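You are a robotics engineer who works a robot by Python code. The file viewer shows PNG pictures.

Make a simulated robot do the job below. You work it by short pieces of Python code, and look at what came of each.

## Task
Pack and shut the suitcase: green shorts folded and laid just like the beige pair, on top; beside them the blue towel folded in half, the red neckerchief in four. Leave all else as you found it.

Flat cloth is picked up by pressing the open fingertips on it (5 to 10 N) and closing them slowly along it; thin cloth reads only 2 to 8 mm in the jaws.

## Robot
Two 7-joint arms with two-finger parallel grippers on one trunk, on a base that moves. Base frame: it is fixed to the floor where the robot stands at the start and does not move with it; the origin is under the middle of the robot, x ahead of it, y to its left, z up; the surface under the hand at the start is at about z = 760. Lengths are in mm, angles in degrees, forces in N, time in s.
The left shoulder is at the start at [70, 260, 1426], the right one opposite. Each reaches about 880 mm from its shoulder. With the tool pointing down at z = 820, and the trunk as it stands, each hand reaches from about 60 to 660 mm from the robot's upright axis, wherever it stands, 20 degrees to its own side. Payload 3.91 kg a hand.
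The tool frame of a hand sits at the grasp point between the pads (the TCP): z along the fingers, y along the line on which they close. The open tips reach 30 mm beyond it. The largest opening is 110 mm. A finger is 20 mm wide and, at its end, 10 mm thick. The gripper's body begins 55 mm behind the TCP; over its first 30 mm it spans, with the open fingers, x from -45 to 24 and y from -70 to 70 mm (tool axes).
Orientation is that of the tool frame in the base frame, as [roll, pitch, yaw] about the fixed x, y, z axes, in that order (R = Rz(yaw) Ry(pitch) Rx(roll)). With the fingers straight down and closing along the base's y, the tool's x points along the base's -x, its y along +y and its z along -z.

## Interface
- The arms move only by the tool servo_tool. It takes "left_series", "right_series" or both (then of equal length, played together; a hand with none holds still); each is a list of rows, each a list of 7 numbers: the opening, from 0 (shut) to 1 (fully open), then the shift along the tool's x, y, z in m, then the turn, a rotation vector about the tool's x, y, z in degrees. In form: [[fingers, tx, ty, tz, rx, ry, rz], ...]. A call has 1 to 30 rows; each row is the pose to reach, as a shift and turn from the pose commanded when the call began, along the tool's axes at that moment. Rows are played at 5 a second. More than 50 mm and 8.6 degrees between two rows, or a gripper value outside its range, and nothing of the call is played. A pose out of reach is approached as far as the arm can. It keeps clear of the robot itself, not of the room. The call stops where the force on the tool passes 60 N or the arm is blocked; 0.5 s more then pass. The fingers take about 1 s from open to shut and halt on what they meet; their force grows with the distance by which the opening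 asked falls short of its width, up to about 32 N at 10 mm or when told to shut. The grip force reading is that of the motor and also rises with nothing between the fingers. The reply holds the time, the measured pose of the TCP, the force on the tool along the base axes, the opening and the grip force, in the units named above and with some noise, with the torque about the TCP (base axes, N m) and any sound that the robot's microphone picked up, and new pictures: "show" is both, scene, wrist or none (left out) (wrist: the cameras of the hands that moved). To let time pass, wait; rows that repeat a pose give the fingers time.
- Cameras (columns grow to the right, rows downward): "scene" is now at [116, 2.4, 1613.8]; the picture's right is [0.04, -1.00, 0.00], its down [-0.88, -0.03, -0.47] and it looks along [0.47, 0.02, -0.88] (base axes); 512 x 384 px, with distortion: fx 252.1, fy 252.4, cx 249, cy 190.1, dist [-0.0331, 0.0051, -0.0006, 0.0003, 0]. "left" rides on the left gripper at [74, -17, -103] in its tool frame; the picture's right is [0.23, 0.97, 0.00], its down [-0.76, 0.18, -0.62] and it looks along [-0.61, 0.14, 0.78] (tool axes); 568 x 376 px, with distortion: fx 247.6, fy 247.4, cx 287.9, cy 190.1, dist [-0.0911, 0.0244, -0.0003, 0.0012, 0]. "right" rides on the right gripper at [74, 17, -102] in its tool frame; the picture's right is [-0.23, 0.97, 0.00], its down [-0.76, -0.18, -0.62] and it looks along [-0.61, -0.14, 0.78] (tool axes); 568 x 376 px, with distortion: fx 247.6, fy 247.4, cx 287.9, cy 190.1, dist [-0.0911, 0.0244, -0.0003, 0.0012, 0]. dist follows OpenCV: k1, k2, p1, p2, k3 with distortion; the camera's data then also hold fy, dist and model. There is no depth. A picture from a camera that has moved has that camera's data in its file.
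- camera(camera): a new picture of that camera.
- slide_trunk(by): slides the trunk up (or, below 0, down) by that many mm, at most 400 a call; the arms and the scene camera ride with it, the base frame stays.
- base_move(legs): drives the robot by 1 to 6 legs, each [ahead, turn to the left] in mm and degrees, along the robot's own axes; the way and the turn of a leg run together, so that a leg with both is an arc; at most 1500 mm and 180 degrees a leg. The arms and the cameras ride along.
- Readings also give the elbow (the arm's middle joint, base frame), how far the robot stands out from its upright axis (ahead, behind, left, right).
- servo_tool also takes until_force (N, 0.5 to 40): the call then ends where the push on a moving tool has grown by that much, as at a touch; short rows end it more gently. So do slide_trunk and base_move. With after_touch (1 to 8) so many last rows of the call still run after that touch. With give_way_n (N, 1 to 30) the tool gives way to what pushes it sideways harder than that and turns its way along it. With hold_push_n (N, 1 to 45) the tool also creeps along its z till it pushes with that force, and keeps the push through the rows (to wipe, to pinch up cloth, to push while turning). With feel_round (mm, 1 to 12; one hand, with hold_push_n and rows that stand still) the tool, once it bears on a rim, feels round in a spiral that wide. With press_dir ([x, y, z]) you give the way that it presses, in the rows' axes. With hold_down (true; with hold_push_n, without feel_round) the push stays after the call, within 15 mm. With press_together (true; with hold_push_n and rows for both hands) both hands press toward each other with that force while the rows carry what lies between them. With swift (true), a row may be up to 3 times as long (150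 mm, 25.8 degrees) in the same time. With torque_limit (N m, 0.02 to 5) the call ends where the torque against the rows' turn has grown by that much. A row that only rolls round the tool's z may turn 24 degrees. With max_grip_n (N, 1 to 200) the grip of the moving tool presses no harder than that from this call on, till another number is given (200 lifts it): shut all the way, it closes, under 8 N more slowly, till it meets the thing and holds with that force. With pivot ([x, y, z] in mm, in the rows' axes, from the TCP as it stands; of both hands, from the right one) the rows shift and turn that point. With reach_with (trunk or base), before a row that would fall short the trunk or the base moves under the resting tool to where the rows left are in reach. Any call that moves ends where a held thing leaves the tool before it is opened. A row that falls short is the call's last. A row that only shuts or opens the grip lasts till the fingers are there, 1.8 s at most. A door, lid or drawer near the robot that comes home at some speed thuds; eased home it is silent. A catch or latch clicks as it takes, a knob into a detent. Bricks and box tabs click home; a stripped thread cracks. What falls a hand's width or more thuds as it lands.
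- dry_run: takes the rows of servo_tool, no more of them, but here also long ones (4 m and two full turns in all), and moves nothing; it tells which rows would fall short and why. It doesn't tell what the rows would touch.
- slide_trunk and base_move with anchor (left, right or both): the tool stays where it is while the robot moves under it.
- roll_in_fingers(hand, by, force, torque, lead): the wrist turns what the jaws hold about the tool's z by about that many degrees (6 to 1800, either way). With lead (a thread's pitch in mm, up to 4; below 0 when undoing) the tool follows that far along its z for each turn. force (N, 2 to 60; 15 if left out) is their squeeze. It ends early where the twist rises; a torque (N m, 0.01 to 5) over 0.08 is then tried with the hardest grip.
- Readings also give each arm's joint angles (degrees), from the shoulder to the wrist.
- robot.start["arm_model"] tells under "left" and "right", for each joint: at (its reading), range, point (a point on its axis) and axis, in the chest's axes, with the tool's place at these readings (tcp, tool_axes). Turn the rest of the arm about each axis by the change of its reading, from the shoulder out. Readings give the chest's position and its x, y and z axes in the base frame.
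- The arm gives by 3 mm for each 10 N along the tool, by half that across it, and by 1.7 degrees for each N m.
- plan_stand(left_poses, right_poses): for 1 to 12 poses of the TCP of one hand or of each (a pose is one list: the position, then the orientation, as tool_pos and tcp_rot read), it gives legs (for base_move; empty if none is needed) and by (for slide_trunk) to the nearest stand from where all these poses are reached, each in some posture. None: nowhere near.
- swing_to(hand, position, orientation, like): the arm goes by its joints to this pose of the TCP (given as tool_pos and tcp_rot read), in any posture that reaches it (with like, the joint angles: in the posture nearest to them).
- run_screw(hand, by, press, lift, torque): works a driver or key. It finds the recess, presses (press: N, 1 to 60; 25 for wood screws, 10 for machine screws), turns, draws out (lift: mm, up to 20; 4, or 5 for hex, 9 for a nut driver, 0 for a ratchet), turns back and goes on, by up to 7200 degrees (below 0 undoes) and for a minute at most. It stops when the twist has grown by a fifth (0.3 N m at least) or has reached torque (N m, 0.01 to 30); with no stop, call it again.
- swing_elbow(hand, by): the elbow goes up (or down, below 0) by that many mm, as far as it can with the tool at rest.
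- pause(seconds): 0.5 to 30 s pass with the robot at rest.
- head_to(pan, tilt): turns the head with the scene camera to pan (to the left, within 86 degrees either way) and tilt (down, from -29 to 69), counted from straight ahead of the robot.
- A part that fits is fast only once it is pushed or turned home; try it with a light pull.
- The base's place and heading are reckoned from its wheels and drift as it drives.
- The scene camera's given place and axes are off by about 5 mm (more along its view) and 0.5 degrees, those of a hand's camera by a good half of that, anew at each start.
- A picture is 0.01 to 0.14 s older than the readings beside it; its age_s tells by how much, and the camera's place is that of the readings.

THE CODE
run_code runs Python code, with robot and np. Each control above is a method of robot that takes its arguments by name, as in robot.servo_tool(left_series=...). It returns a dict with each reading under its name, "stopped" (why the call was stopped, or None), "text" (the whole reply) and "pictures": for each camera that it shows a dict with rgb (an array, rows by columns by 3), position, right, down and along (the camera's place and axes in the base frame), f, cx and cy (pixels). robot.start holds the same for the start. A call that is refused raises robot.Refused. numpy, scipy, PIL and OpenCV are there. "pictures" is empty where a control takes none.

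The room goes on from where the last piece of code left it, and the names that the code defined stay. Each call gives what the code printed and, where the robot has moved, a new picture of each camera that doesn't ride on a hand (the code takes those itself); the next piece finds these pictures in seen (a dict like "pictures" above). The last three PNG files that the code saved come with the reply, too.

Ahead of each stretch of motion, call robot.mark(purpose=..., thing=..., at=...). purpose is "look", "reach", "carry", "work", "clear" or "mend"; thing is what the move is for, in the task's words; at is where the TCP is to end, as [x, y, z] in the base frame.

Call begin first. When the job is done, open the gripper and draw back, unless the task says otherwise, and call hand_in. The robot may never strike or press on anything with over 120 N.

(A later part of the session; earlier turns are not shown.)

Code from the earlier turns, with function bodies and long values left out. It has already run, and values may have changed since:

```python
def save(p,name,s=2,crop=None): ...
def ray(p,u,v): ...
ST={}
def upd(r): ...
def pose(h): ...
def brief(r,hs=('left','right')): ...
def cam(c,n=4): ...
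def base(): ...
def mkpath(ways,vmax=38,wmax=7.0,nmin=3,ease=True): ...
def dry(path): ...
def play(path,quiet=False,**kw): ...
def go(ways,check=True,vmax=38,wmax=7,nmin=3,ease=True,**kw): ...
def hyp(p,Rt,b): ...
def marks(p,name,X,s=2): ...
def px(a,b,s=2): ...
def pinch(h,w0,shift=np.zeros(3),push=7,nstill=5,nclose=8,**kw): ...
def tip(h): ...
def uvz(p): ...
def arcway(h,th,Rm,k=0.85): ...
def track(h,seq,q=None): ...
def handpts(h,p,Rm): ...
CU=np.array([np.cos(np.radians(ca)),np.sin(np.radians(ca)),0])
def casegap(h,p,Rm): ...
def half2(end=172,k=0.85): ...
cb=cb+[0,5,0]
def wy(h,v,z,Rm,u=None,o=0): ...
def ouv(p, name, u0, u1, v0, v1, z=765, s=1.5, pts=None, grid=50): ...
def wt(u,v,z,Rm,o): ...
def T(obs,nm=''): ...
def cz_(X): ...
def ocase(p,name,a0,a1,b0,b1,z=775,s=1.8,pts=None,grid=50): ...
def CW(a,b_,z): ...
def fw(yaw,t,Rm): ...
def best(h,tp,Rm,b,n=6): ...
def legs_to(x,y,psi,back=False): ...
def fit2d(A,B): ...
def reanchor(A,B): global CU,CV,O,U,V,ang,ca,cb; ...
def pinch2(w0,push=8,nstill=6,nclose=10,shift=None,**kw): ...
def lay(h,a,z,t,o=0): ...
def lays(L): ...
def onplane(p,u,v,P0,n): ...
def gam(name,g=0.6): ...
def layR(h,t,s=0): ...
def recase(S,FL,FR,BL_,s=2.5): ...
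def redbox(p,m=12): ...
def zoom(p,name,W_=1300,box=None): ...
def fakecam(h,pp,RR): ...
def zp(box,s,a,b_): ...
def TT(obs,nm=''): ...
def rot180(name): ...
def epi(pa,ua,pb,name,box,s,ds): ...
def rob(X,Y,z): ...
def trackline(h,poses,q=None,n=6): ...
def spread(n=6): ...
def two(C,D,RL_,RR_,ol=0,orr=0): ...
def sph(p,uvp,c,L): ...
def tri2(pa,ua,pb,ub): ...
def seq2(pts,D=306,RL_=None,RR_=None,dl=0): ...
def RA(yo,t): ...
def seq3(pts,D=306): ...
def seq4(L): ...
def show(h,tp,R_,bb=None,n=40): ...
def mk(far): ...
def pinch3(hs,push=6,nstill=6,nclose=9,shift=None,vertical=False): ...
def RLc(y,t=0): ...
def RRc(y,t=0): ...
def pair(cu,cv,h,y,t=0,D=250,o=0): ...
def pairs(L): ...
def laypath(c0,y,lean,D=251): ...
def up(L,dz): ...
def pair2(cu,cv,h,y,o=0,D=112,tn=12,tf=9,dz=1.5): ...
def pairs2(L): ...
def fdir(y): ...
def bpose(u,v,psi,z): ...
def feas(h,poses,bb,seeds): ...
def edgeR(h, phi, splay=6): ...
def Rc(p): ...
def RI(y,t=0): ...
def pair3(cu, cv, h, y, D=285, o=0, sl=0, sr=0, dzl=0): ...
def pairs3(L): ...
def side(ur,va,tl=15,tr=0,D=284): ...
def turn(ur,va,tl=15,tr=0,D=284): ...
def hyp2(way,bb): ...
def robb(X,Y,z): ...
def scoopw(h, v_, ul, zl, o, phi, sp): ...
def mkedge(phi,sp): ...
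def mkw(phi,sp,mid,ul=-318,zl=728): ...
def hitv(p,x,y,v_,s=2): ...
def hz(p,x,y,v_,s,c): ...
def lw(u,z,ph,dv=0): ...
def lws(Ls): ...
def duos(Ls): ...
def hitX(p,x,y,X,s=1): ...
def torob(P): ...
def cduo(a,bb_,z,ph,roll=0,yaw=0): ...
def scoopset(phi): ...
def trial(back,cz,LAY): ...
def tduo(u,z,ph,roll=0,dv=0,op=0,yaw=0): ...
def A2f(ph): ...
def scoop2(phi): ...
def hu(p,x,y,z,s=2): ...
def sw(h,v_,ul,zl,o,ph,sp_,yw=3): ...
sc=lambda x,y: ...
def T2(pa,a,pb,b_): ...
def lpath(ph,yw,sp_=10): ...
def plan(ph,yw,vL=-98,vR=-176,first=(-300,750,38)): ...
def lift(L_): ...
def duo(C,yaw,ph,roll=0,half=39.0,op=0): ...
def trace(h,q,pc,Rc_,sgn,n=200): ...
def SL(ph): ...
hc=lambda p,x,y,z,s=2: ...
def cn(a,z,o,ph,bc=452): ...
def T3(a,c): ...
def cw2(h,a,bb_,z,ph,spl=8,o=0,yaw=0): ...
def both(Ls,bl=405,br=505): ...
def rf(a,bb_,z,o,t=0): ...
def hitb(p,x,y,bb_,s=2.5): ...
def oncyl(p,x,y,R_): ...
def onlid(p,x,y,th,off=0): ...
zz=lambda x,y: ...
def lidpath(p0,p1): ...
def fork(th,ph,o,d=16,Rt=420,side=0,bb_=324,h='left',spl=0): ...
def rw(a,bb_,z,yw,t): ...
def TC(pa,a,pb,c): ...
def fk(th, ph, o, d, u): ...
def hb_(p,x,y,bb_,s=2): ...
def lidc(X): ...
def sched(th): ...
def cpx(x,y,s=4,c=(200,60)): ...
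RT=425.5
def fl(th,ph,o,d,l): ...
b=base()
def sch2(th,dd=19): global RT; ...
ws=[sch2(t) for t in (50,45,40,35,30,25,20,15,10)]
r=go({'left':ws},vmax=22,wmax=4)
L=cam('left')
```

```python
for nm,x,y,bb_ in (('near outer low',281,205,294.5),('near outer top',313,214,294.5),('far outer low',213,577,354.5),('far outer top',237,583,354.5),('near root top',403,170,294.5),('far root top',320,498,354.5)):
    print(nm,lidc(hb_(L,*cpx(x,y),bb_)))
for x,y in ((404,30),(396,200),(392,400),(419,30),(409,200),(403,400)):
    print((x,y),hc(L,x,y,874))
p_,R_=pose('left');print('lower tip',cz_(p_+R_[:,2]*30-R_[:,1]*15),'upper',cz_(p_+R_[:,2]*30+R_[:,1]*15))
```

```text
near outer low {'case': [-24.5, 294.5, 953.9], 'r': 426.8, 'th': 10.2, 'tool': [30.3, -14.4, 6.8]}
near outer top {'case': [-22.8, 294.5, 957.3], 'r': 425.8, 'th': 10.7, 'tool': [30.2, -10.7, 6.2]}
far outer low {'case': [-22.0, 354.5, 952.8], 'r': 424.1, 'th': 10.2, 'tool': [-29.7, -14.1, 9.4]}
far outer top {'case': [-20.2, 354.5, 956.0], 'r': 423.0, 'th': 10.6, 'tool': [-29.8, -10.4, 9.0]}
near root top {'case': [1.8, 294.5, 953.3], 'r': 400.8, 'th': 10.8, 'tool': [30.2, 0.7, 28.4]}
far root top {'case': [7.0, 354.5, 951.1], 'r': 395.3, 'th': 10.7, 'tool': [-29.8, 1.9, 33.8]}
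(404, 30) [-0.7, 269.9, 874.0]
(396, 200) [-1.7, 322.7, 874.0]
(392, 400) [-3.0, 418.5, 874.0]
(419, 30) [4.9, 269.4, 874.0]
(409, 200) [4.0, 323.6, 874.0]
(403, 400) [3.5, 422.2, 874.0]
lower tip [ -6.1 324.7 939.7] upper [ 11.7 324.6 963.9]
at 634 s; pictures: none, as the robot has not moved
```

```python
RT=423.5
rows=[]
for th in (9,7.5,6,4.5,3.2,2.2,1.5,1.0,0.6,0.25,-0.1):
    ph=np.interp(th,[0,20],[33,40]);o=np.interp(th,[0,10],[35,30])
    rows.append(fork(th,ph,o,d=19,Rt=RT,side=-o/2,bb_=324.5))
p0_,R0_,o0_=rows[-1]
for k in range(1,9): rows.append((p0_+np.array([0,0,-2.6*k]),R0_,o0_))
path={'left':rows}
print(dry(path))
robot.mark(purpose='work',thing='suitcase lid',at=rows[-3][0].round().tolist())
r=play(path,until_force=13)
p_,R_=pose('left');print('lower tip',cz_(p_+R_[:,2]*30-R_[:,1]*17.5),'upper',cz_(p_+R_[:,2]*30+R_[:,1]*17.5))
L=cam('left');save(L,'l2.png',2)
```

```text
every row is in reach
t 639.8 stopped stopped in row 19 (left hand): the force on the tool changed by as much as was asked; the commanded pose now lies on the row's line, as far along as the tool got base [47.5, -1000.7, 5.7] chest z 1430.7
  left [560.9, -824.5, 885.8] [122.5, 0.1, 96.5] F [1.3, 0.3, 2.6] open 33.3 1.3 q [66.0, 5.9, -147.0, 84.9, -1.3, -74.9, 58.4] elb [422.0, -681.0, 1253.0]
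  # left joints allow a turn about the tool's z of: [240.0, -270.0]
  # stopped in row 19 (left hand): the force on the tool changed by as much as was asked; the commanded pose now lies on the row's line, as far along as the tool got
  rows 19 err {'left': [-0.7, -0.1, 8.7]}
lower tip [-12.5 324.6 854.9] upper [  6.3 324.6 884.4]
at 640 s; pictures: scene, l2.png
```

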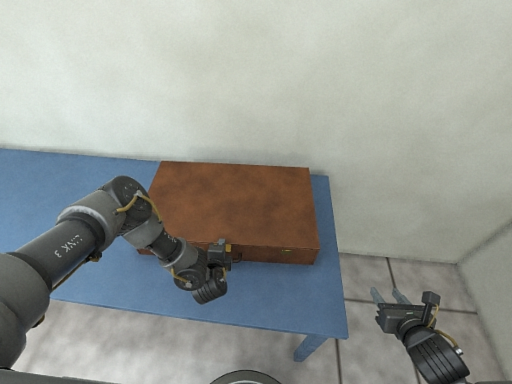

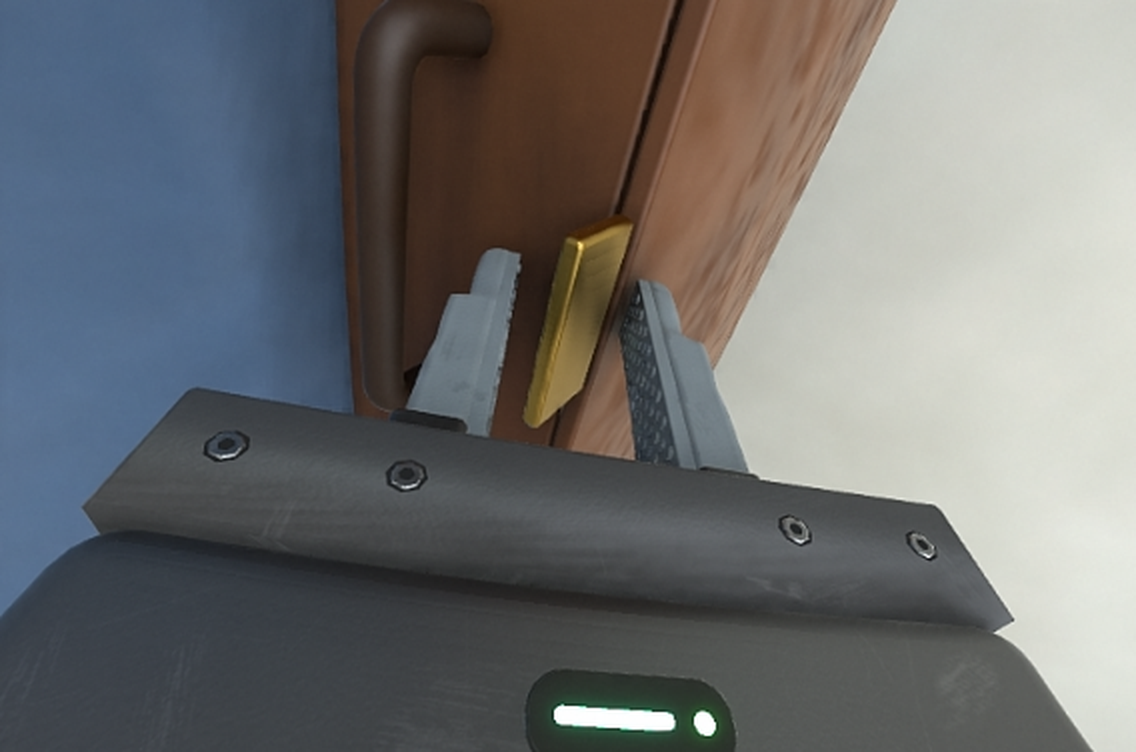

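```python
print(r['text'])
L=cam('left',8);Rr_=cam('right',12);S=cam('scene',8)
save(L,'l.png',6,(270,0,400,150));save(Rr_,'r.png',4,(0,0,284,200));save(S,'s.png',5,(120,145,340,285))
for x,y in ((676,10),(684,12),(622,205),(627,207),(713,10)):
    d_=ray(L,*px(x,y));o_=np.array(L['position']);t_=(-2-(o_-cb)@CU)/(d_@CU);print((x,y),cz_(o_+t_*d_))
```

```text
t: 639.8
left_tool_pos: [560.9, -824.5, 885.8]
left_tcp_rot: [122.5, 0.1, 96.5]
left_ft_force: [1.3, 0.3, 2.6]
left_moment: [0.0, 0.09, 0.01]
left_opening: 33.3
left_grip_force: 1.3
left_joint angles: [66.0, 5.9, -147.0, 84.9, -1.3, -74.9, 58.4]
left_elbow: [422.0, -681.0, 1253.0]
right_tool_pos: [459.2, -1303.4, 977.3]
right_tcp_rot: [-179.6, -55.1, 6.2]
right_ft_force: [0.6, 0.1, 1.5]
right_moment: [-0.02, 0.25, -0.02]
right_opening: 47.9
right_grip_force: 0.0
right_joint angles: [27.7, 57.9, -109.8, 121.3, 70.9, -43.0, -139.9]
right_elbow: [265.0, -1548.0, 1226.0]
left joints allow a turn about the tool's z of: [240.0, -270.0]
trunk travel left (down, up): [-941.0, -1.0]
robot x, y, heading: [47.5, -1000.7, 5.7]
stands out: [570.0, 280.0, 360.0, 640.0]
chest position: [45.8, -1002.0, 1430.7]
chest axes: [[0.9953, 0.0964, 0.0002], [-0.0964, 0.9953, 0.0003], [-0.0002, -0.0003, 1.0]]
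head pan, tilt: [5.1, 48.1]
stopped in row 19 (left hand): the force on the tool changed by as much as was asked; the commanded pose now lies on the row's line, as far along as the tool got
(676, 10) [ -2.  248.8 875.4]
(684, 12) [ -2.  248.8 877.3]
(622, 205) [ -2.  293.2 876. ]
(627, 207) [ -2.  293.1 877.5]
(713, 10) [ -2.  247.  883.5]
at 640 s; pictures: l.png, r.png, s.png
```

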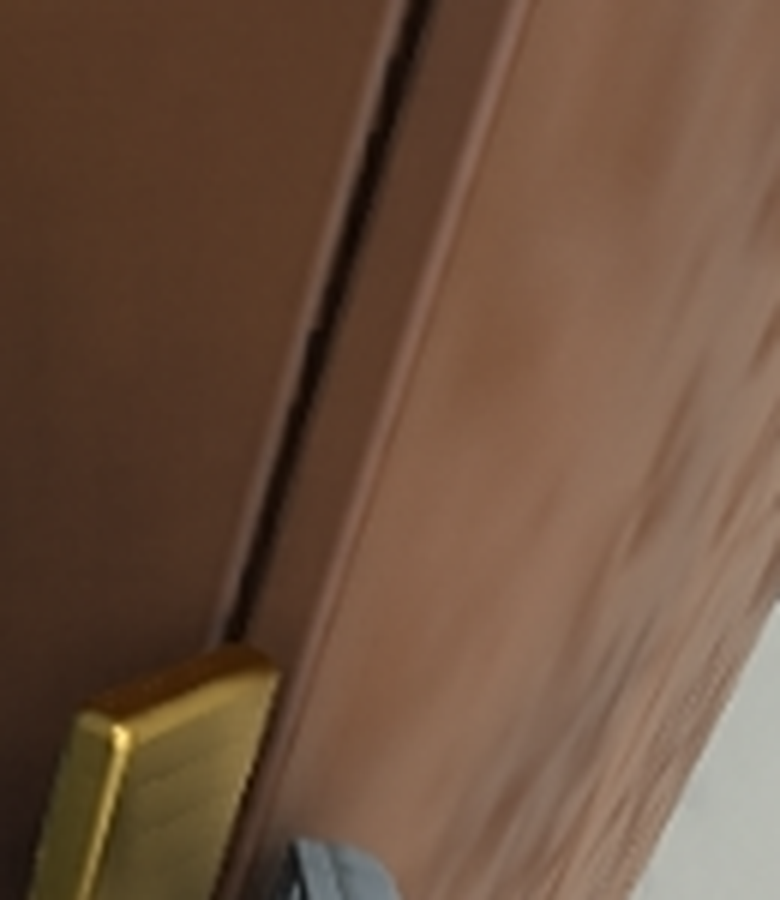

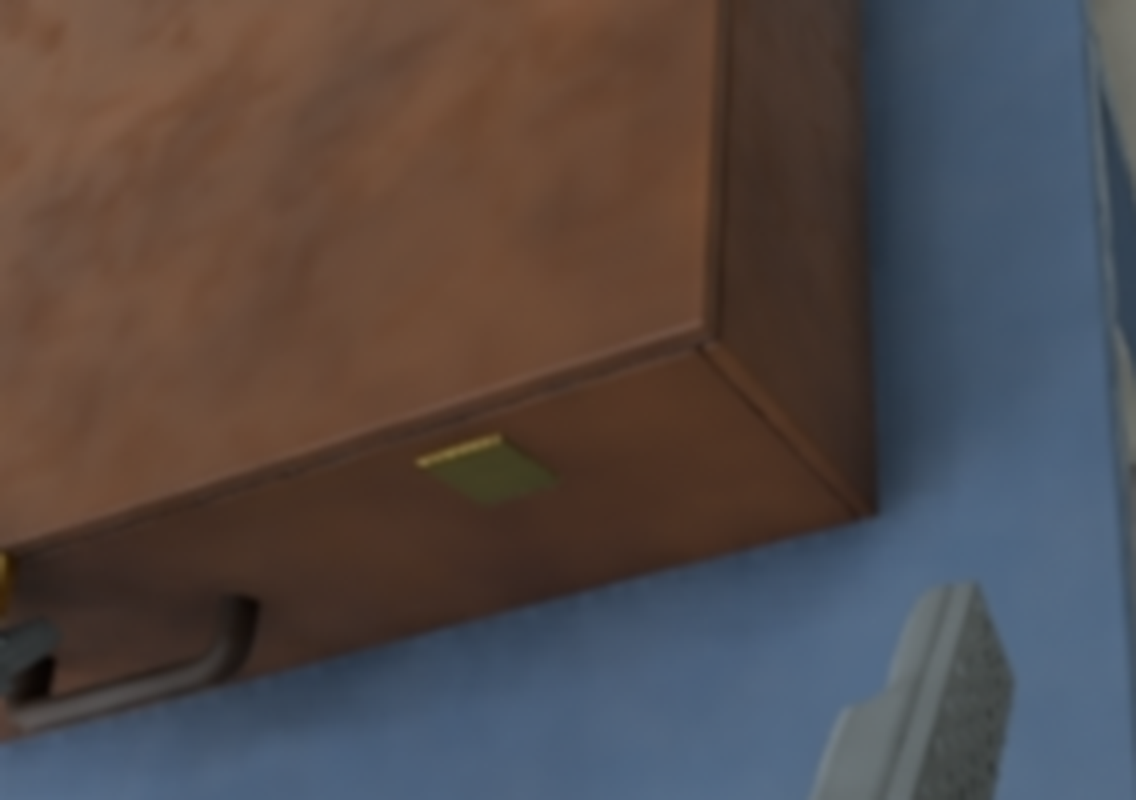

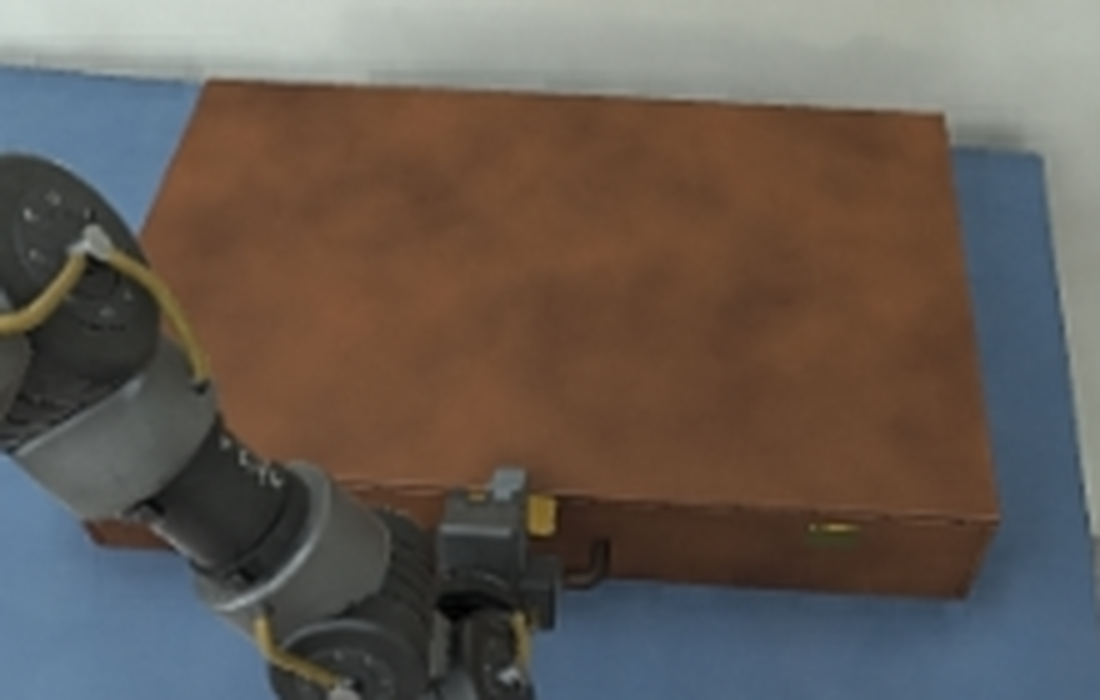

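```python
t0=cz_(tip('left'));print(t0)
for ph1,ph2,bb2 in ((33,33,324),(30,28,324),(30,25,300),(28,20,300),(33,40,324)):
    ws=[cw2('left',t0[0]-8,324.5,t0[2]+4,32.5,0,37),cw2('left',t0[0]-50,324,t0[2]+12,ph1,0,42),cw2('left',-90,(324+bb2)/2,930,(ph1+ph2)/2,0,70),cw2('left',-105,bb2,1010,ph2,0,100)]
    print(ph1,ph2,bb2,dry(mkpath({'left':ws},24,5,4))[:200])
```

```text
[ -3.1 324.6 869.7]
33 33 324 every row is in reach
30 28 324 every row is in reach
30 25 300 every row is in reach
28 20 300 every row is in reach
33 40 324 every row is in reach
at 640 s; pictures: scene
```

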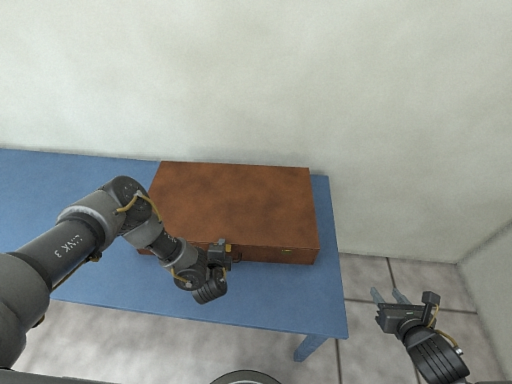

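```python
ws=[cw2('left',t0[0]-8,324.5,t0[2]+4,32.5,0,37),cw2('left',t0[0]-50,324,t0[2]+12,33,0,42),cw2('left',-90,324,930,33,0,70),cw2('left',-105,324,1020,33,0,100)]
robot.mark(purpose='clear',thing='suitcase lid',at=ws[-1][0].round().tolist())
r=go({'left':ws},vmax=24,wmax=5)
print(cz_(tip('left')))
L=cam('left',6);Rr_=cam('right',8);S=cam('scene',8)
save(L,'l.png',2);save(Rr_,'r.png',2);save(S,'s.png',2)
```

```text
t 643.1 stopped None base [47.5, -1000.7, 5.7] chest z 1431.4
  left [462.0, -835.0, 1036.8] [123.6, -0.2, 96.4] F [1.5, 0.5, 0.3] open 101.0 0.1 q [65.2, 22.4, -122.0, 124.8, -16.9, -102.3, 46.3] elb [397.0, -586.0, 1266.0]
  # left joints allow a turn about the tool's z of: [50.0, -130.0]
  rows 11 err {'left': [2.2, 0.7, 0.5]}
[-102.9  323.6 1020.2]
at 643 s; pictures: scene, l.png, r.png, s.png
```

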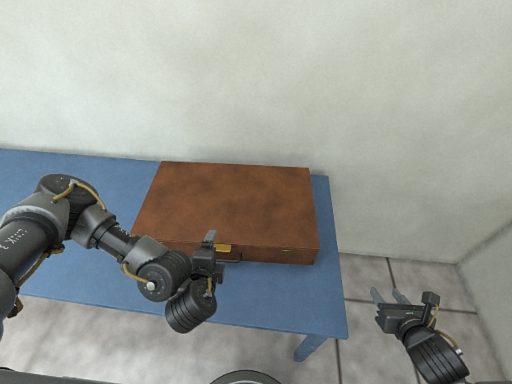

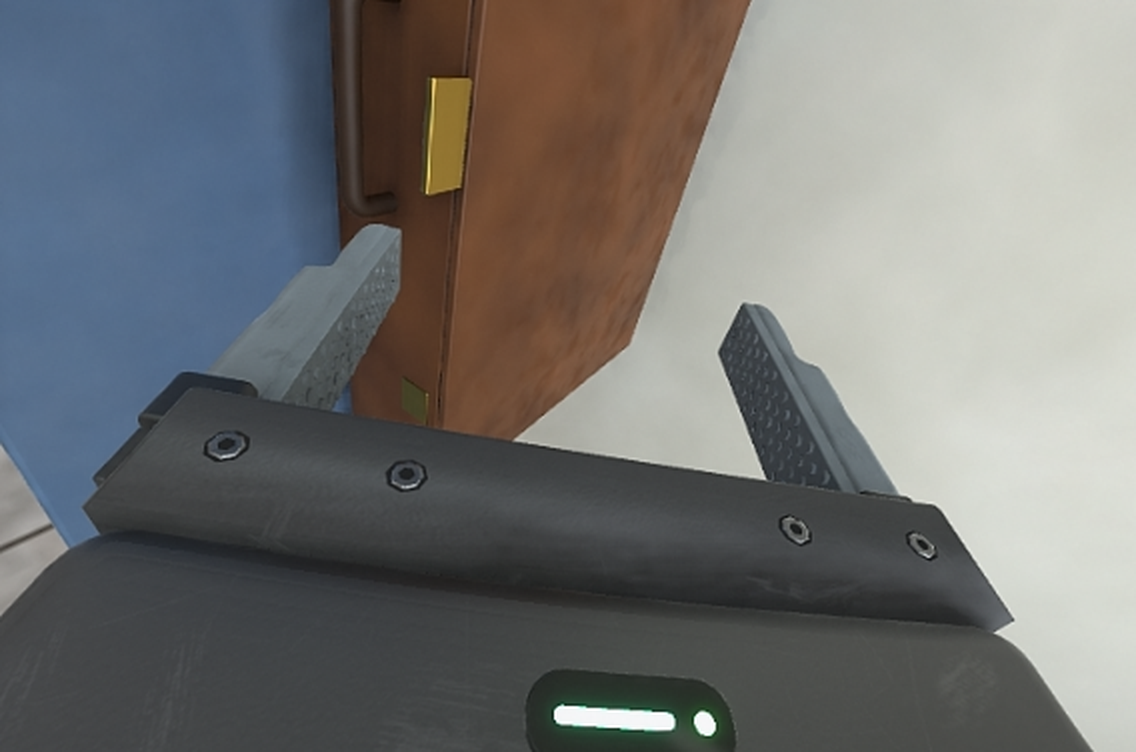

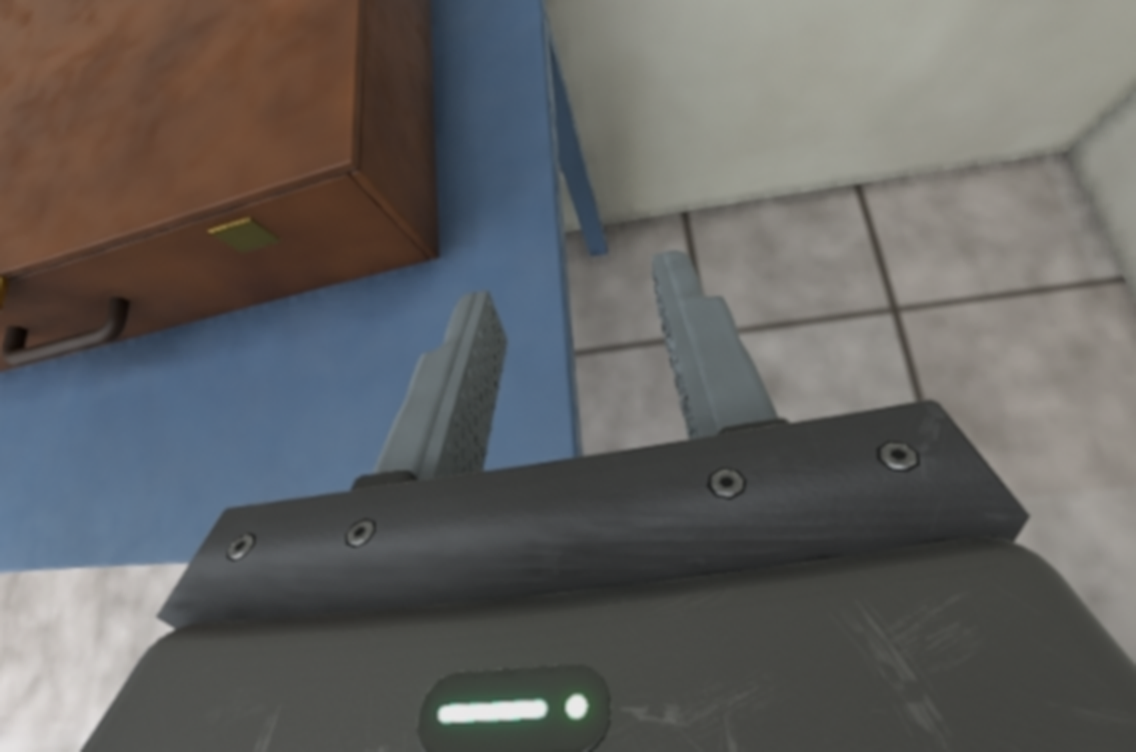

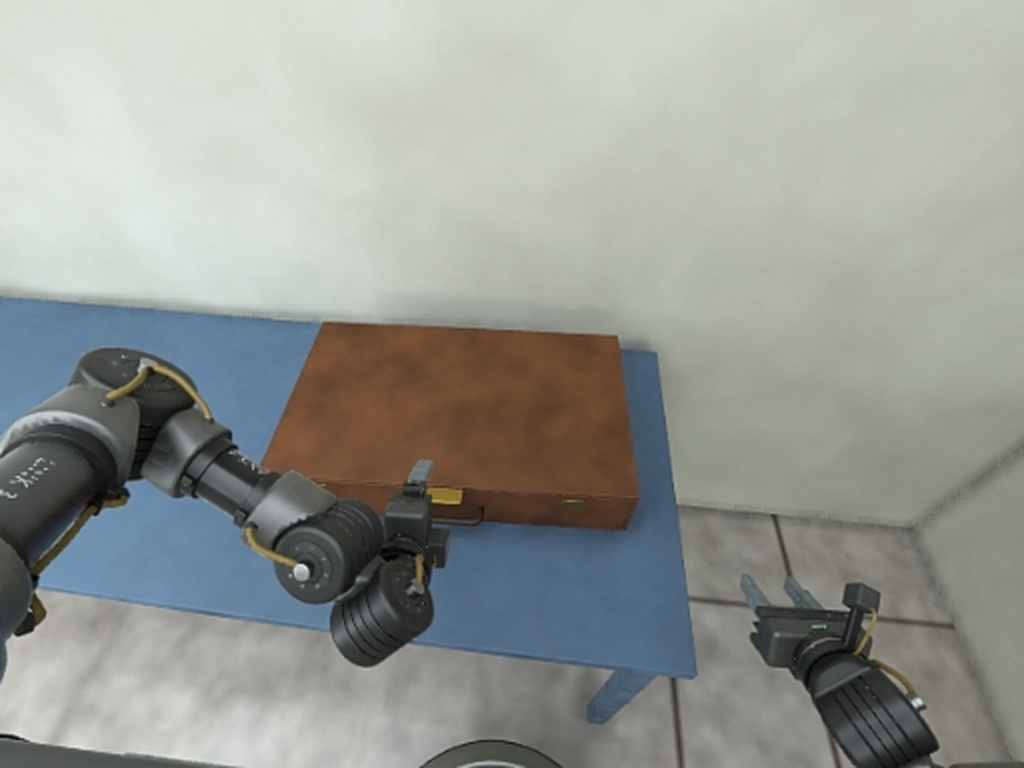

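```python
for nm,x,y in (('back left',321,322),('back right',618,336),('front right',640,495)):
    print(nm,hc(S,x,y,884))
print(cz_(tip('left')),cz_(tip('right')),ST['left_opening'],ST['right_opening'])
```

```text
back left [391.2, -4.3, 884.0]
back right [393.1, 653.9, 884.0]
front right [5.3, 654.5, 884.0]
[-102.9  323.6 1020.2] [-159.6  788.5  959.9] 101.0 47.9
at 643 s; pictures: none, as the robot has not moved
```

Request:
hand_in()

```text
Handed in.
```

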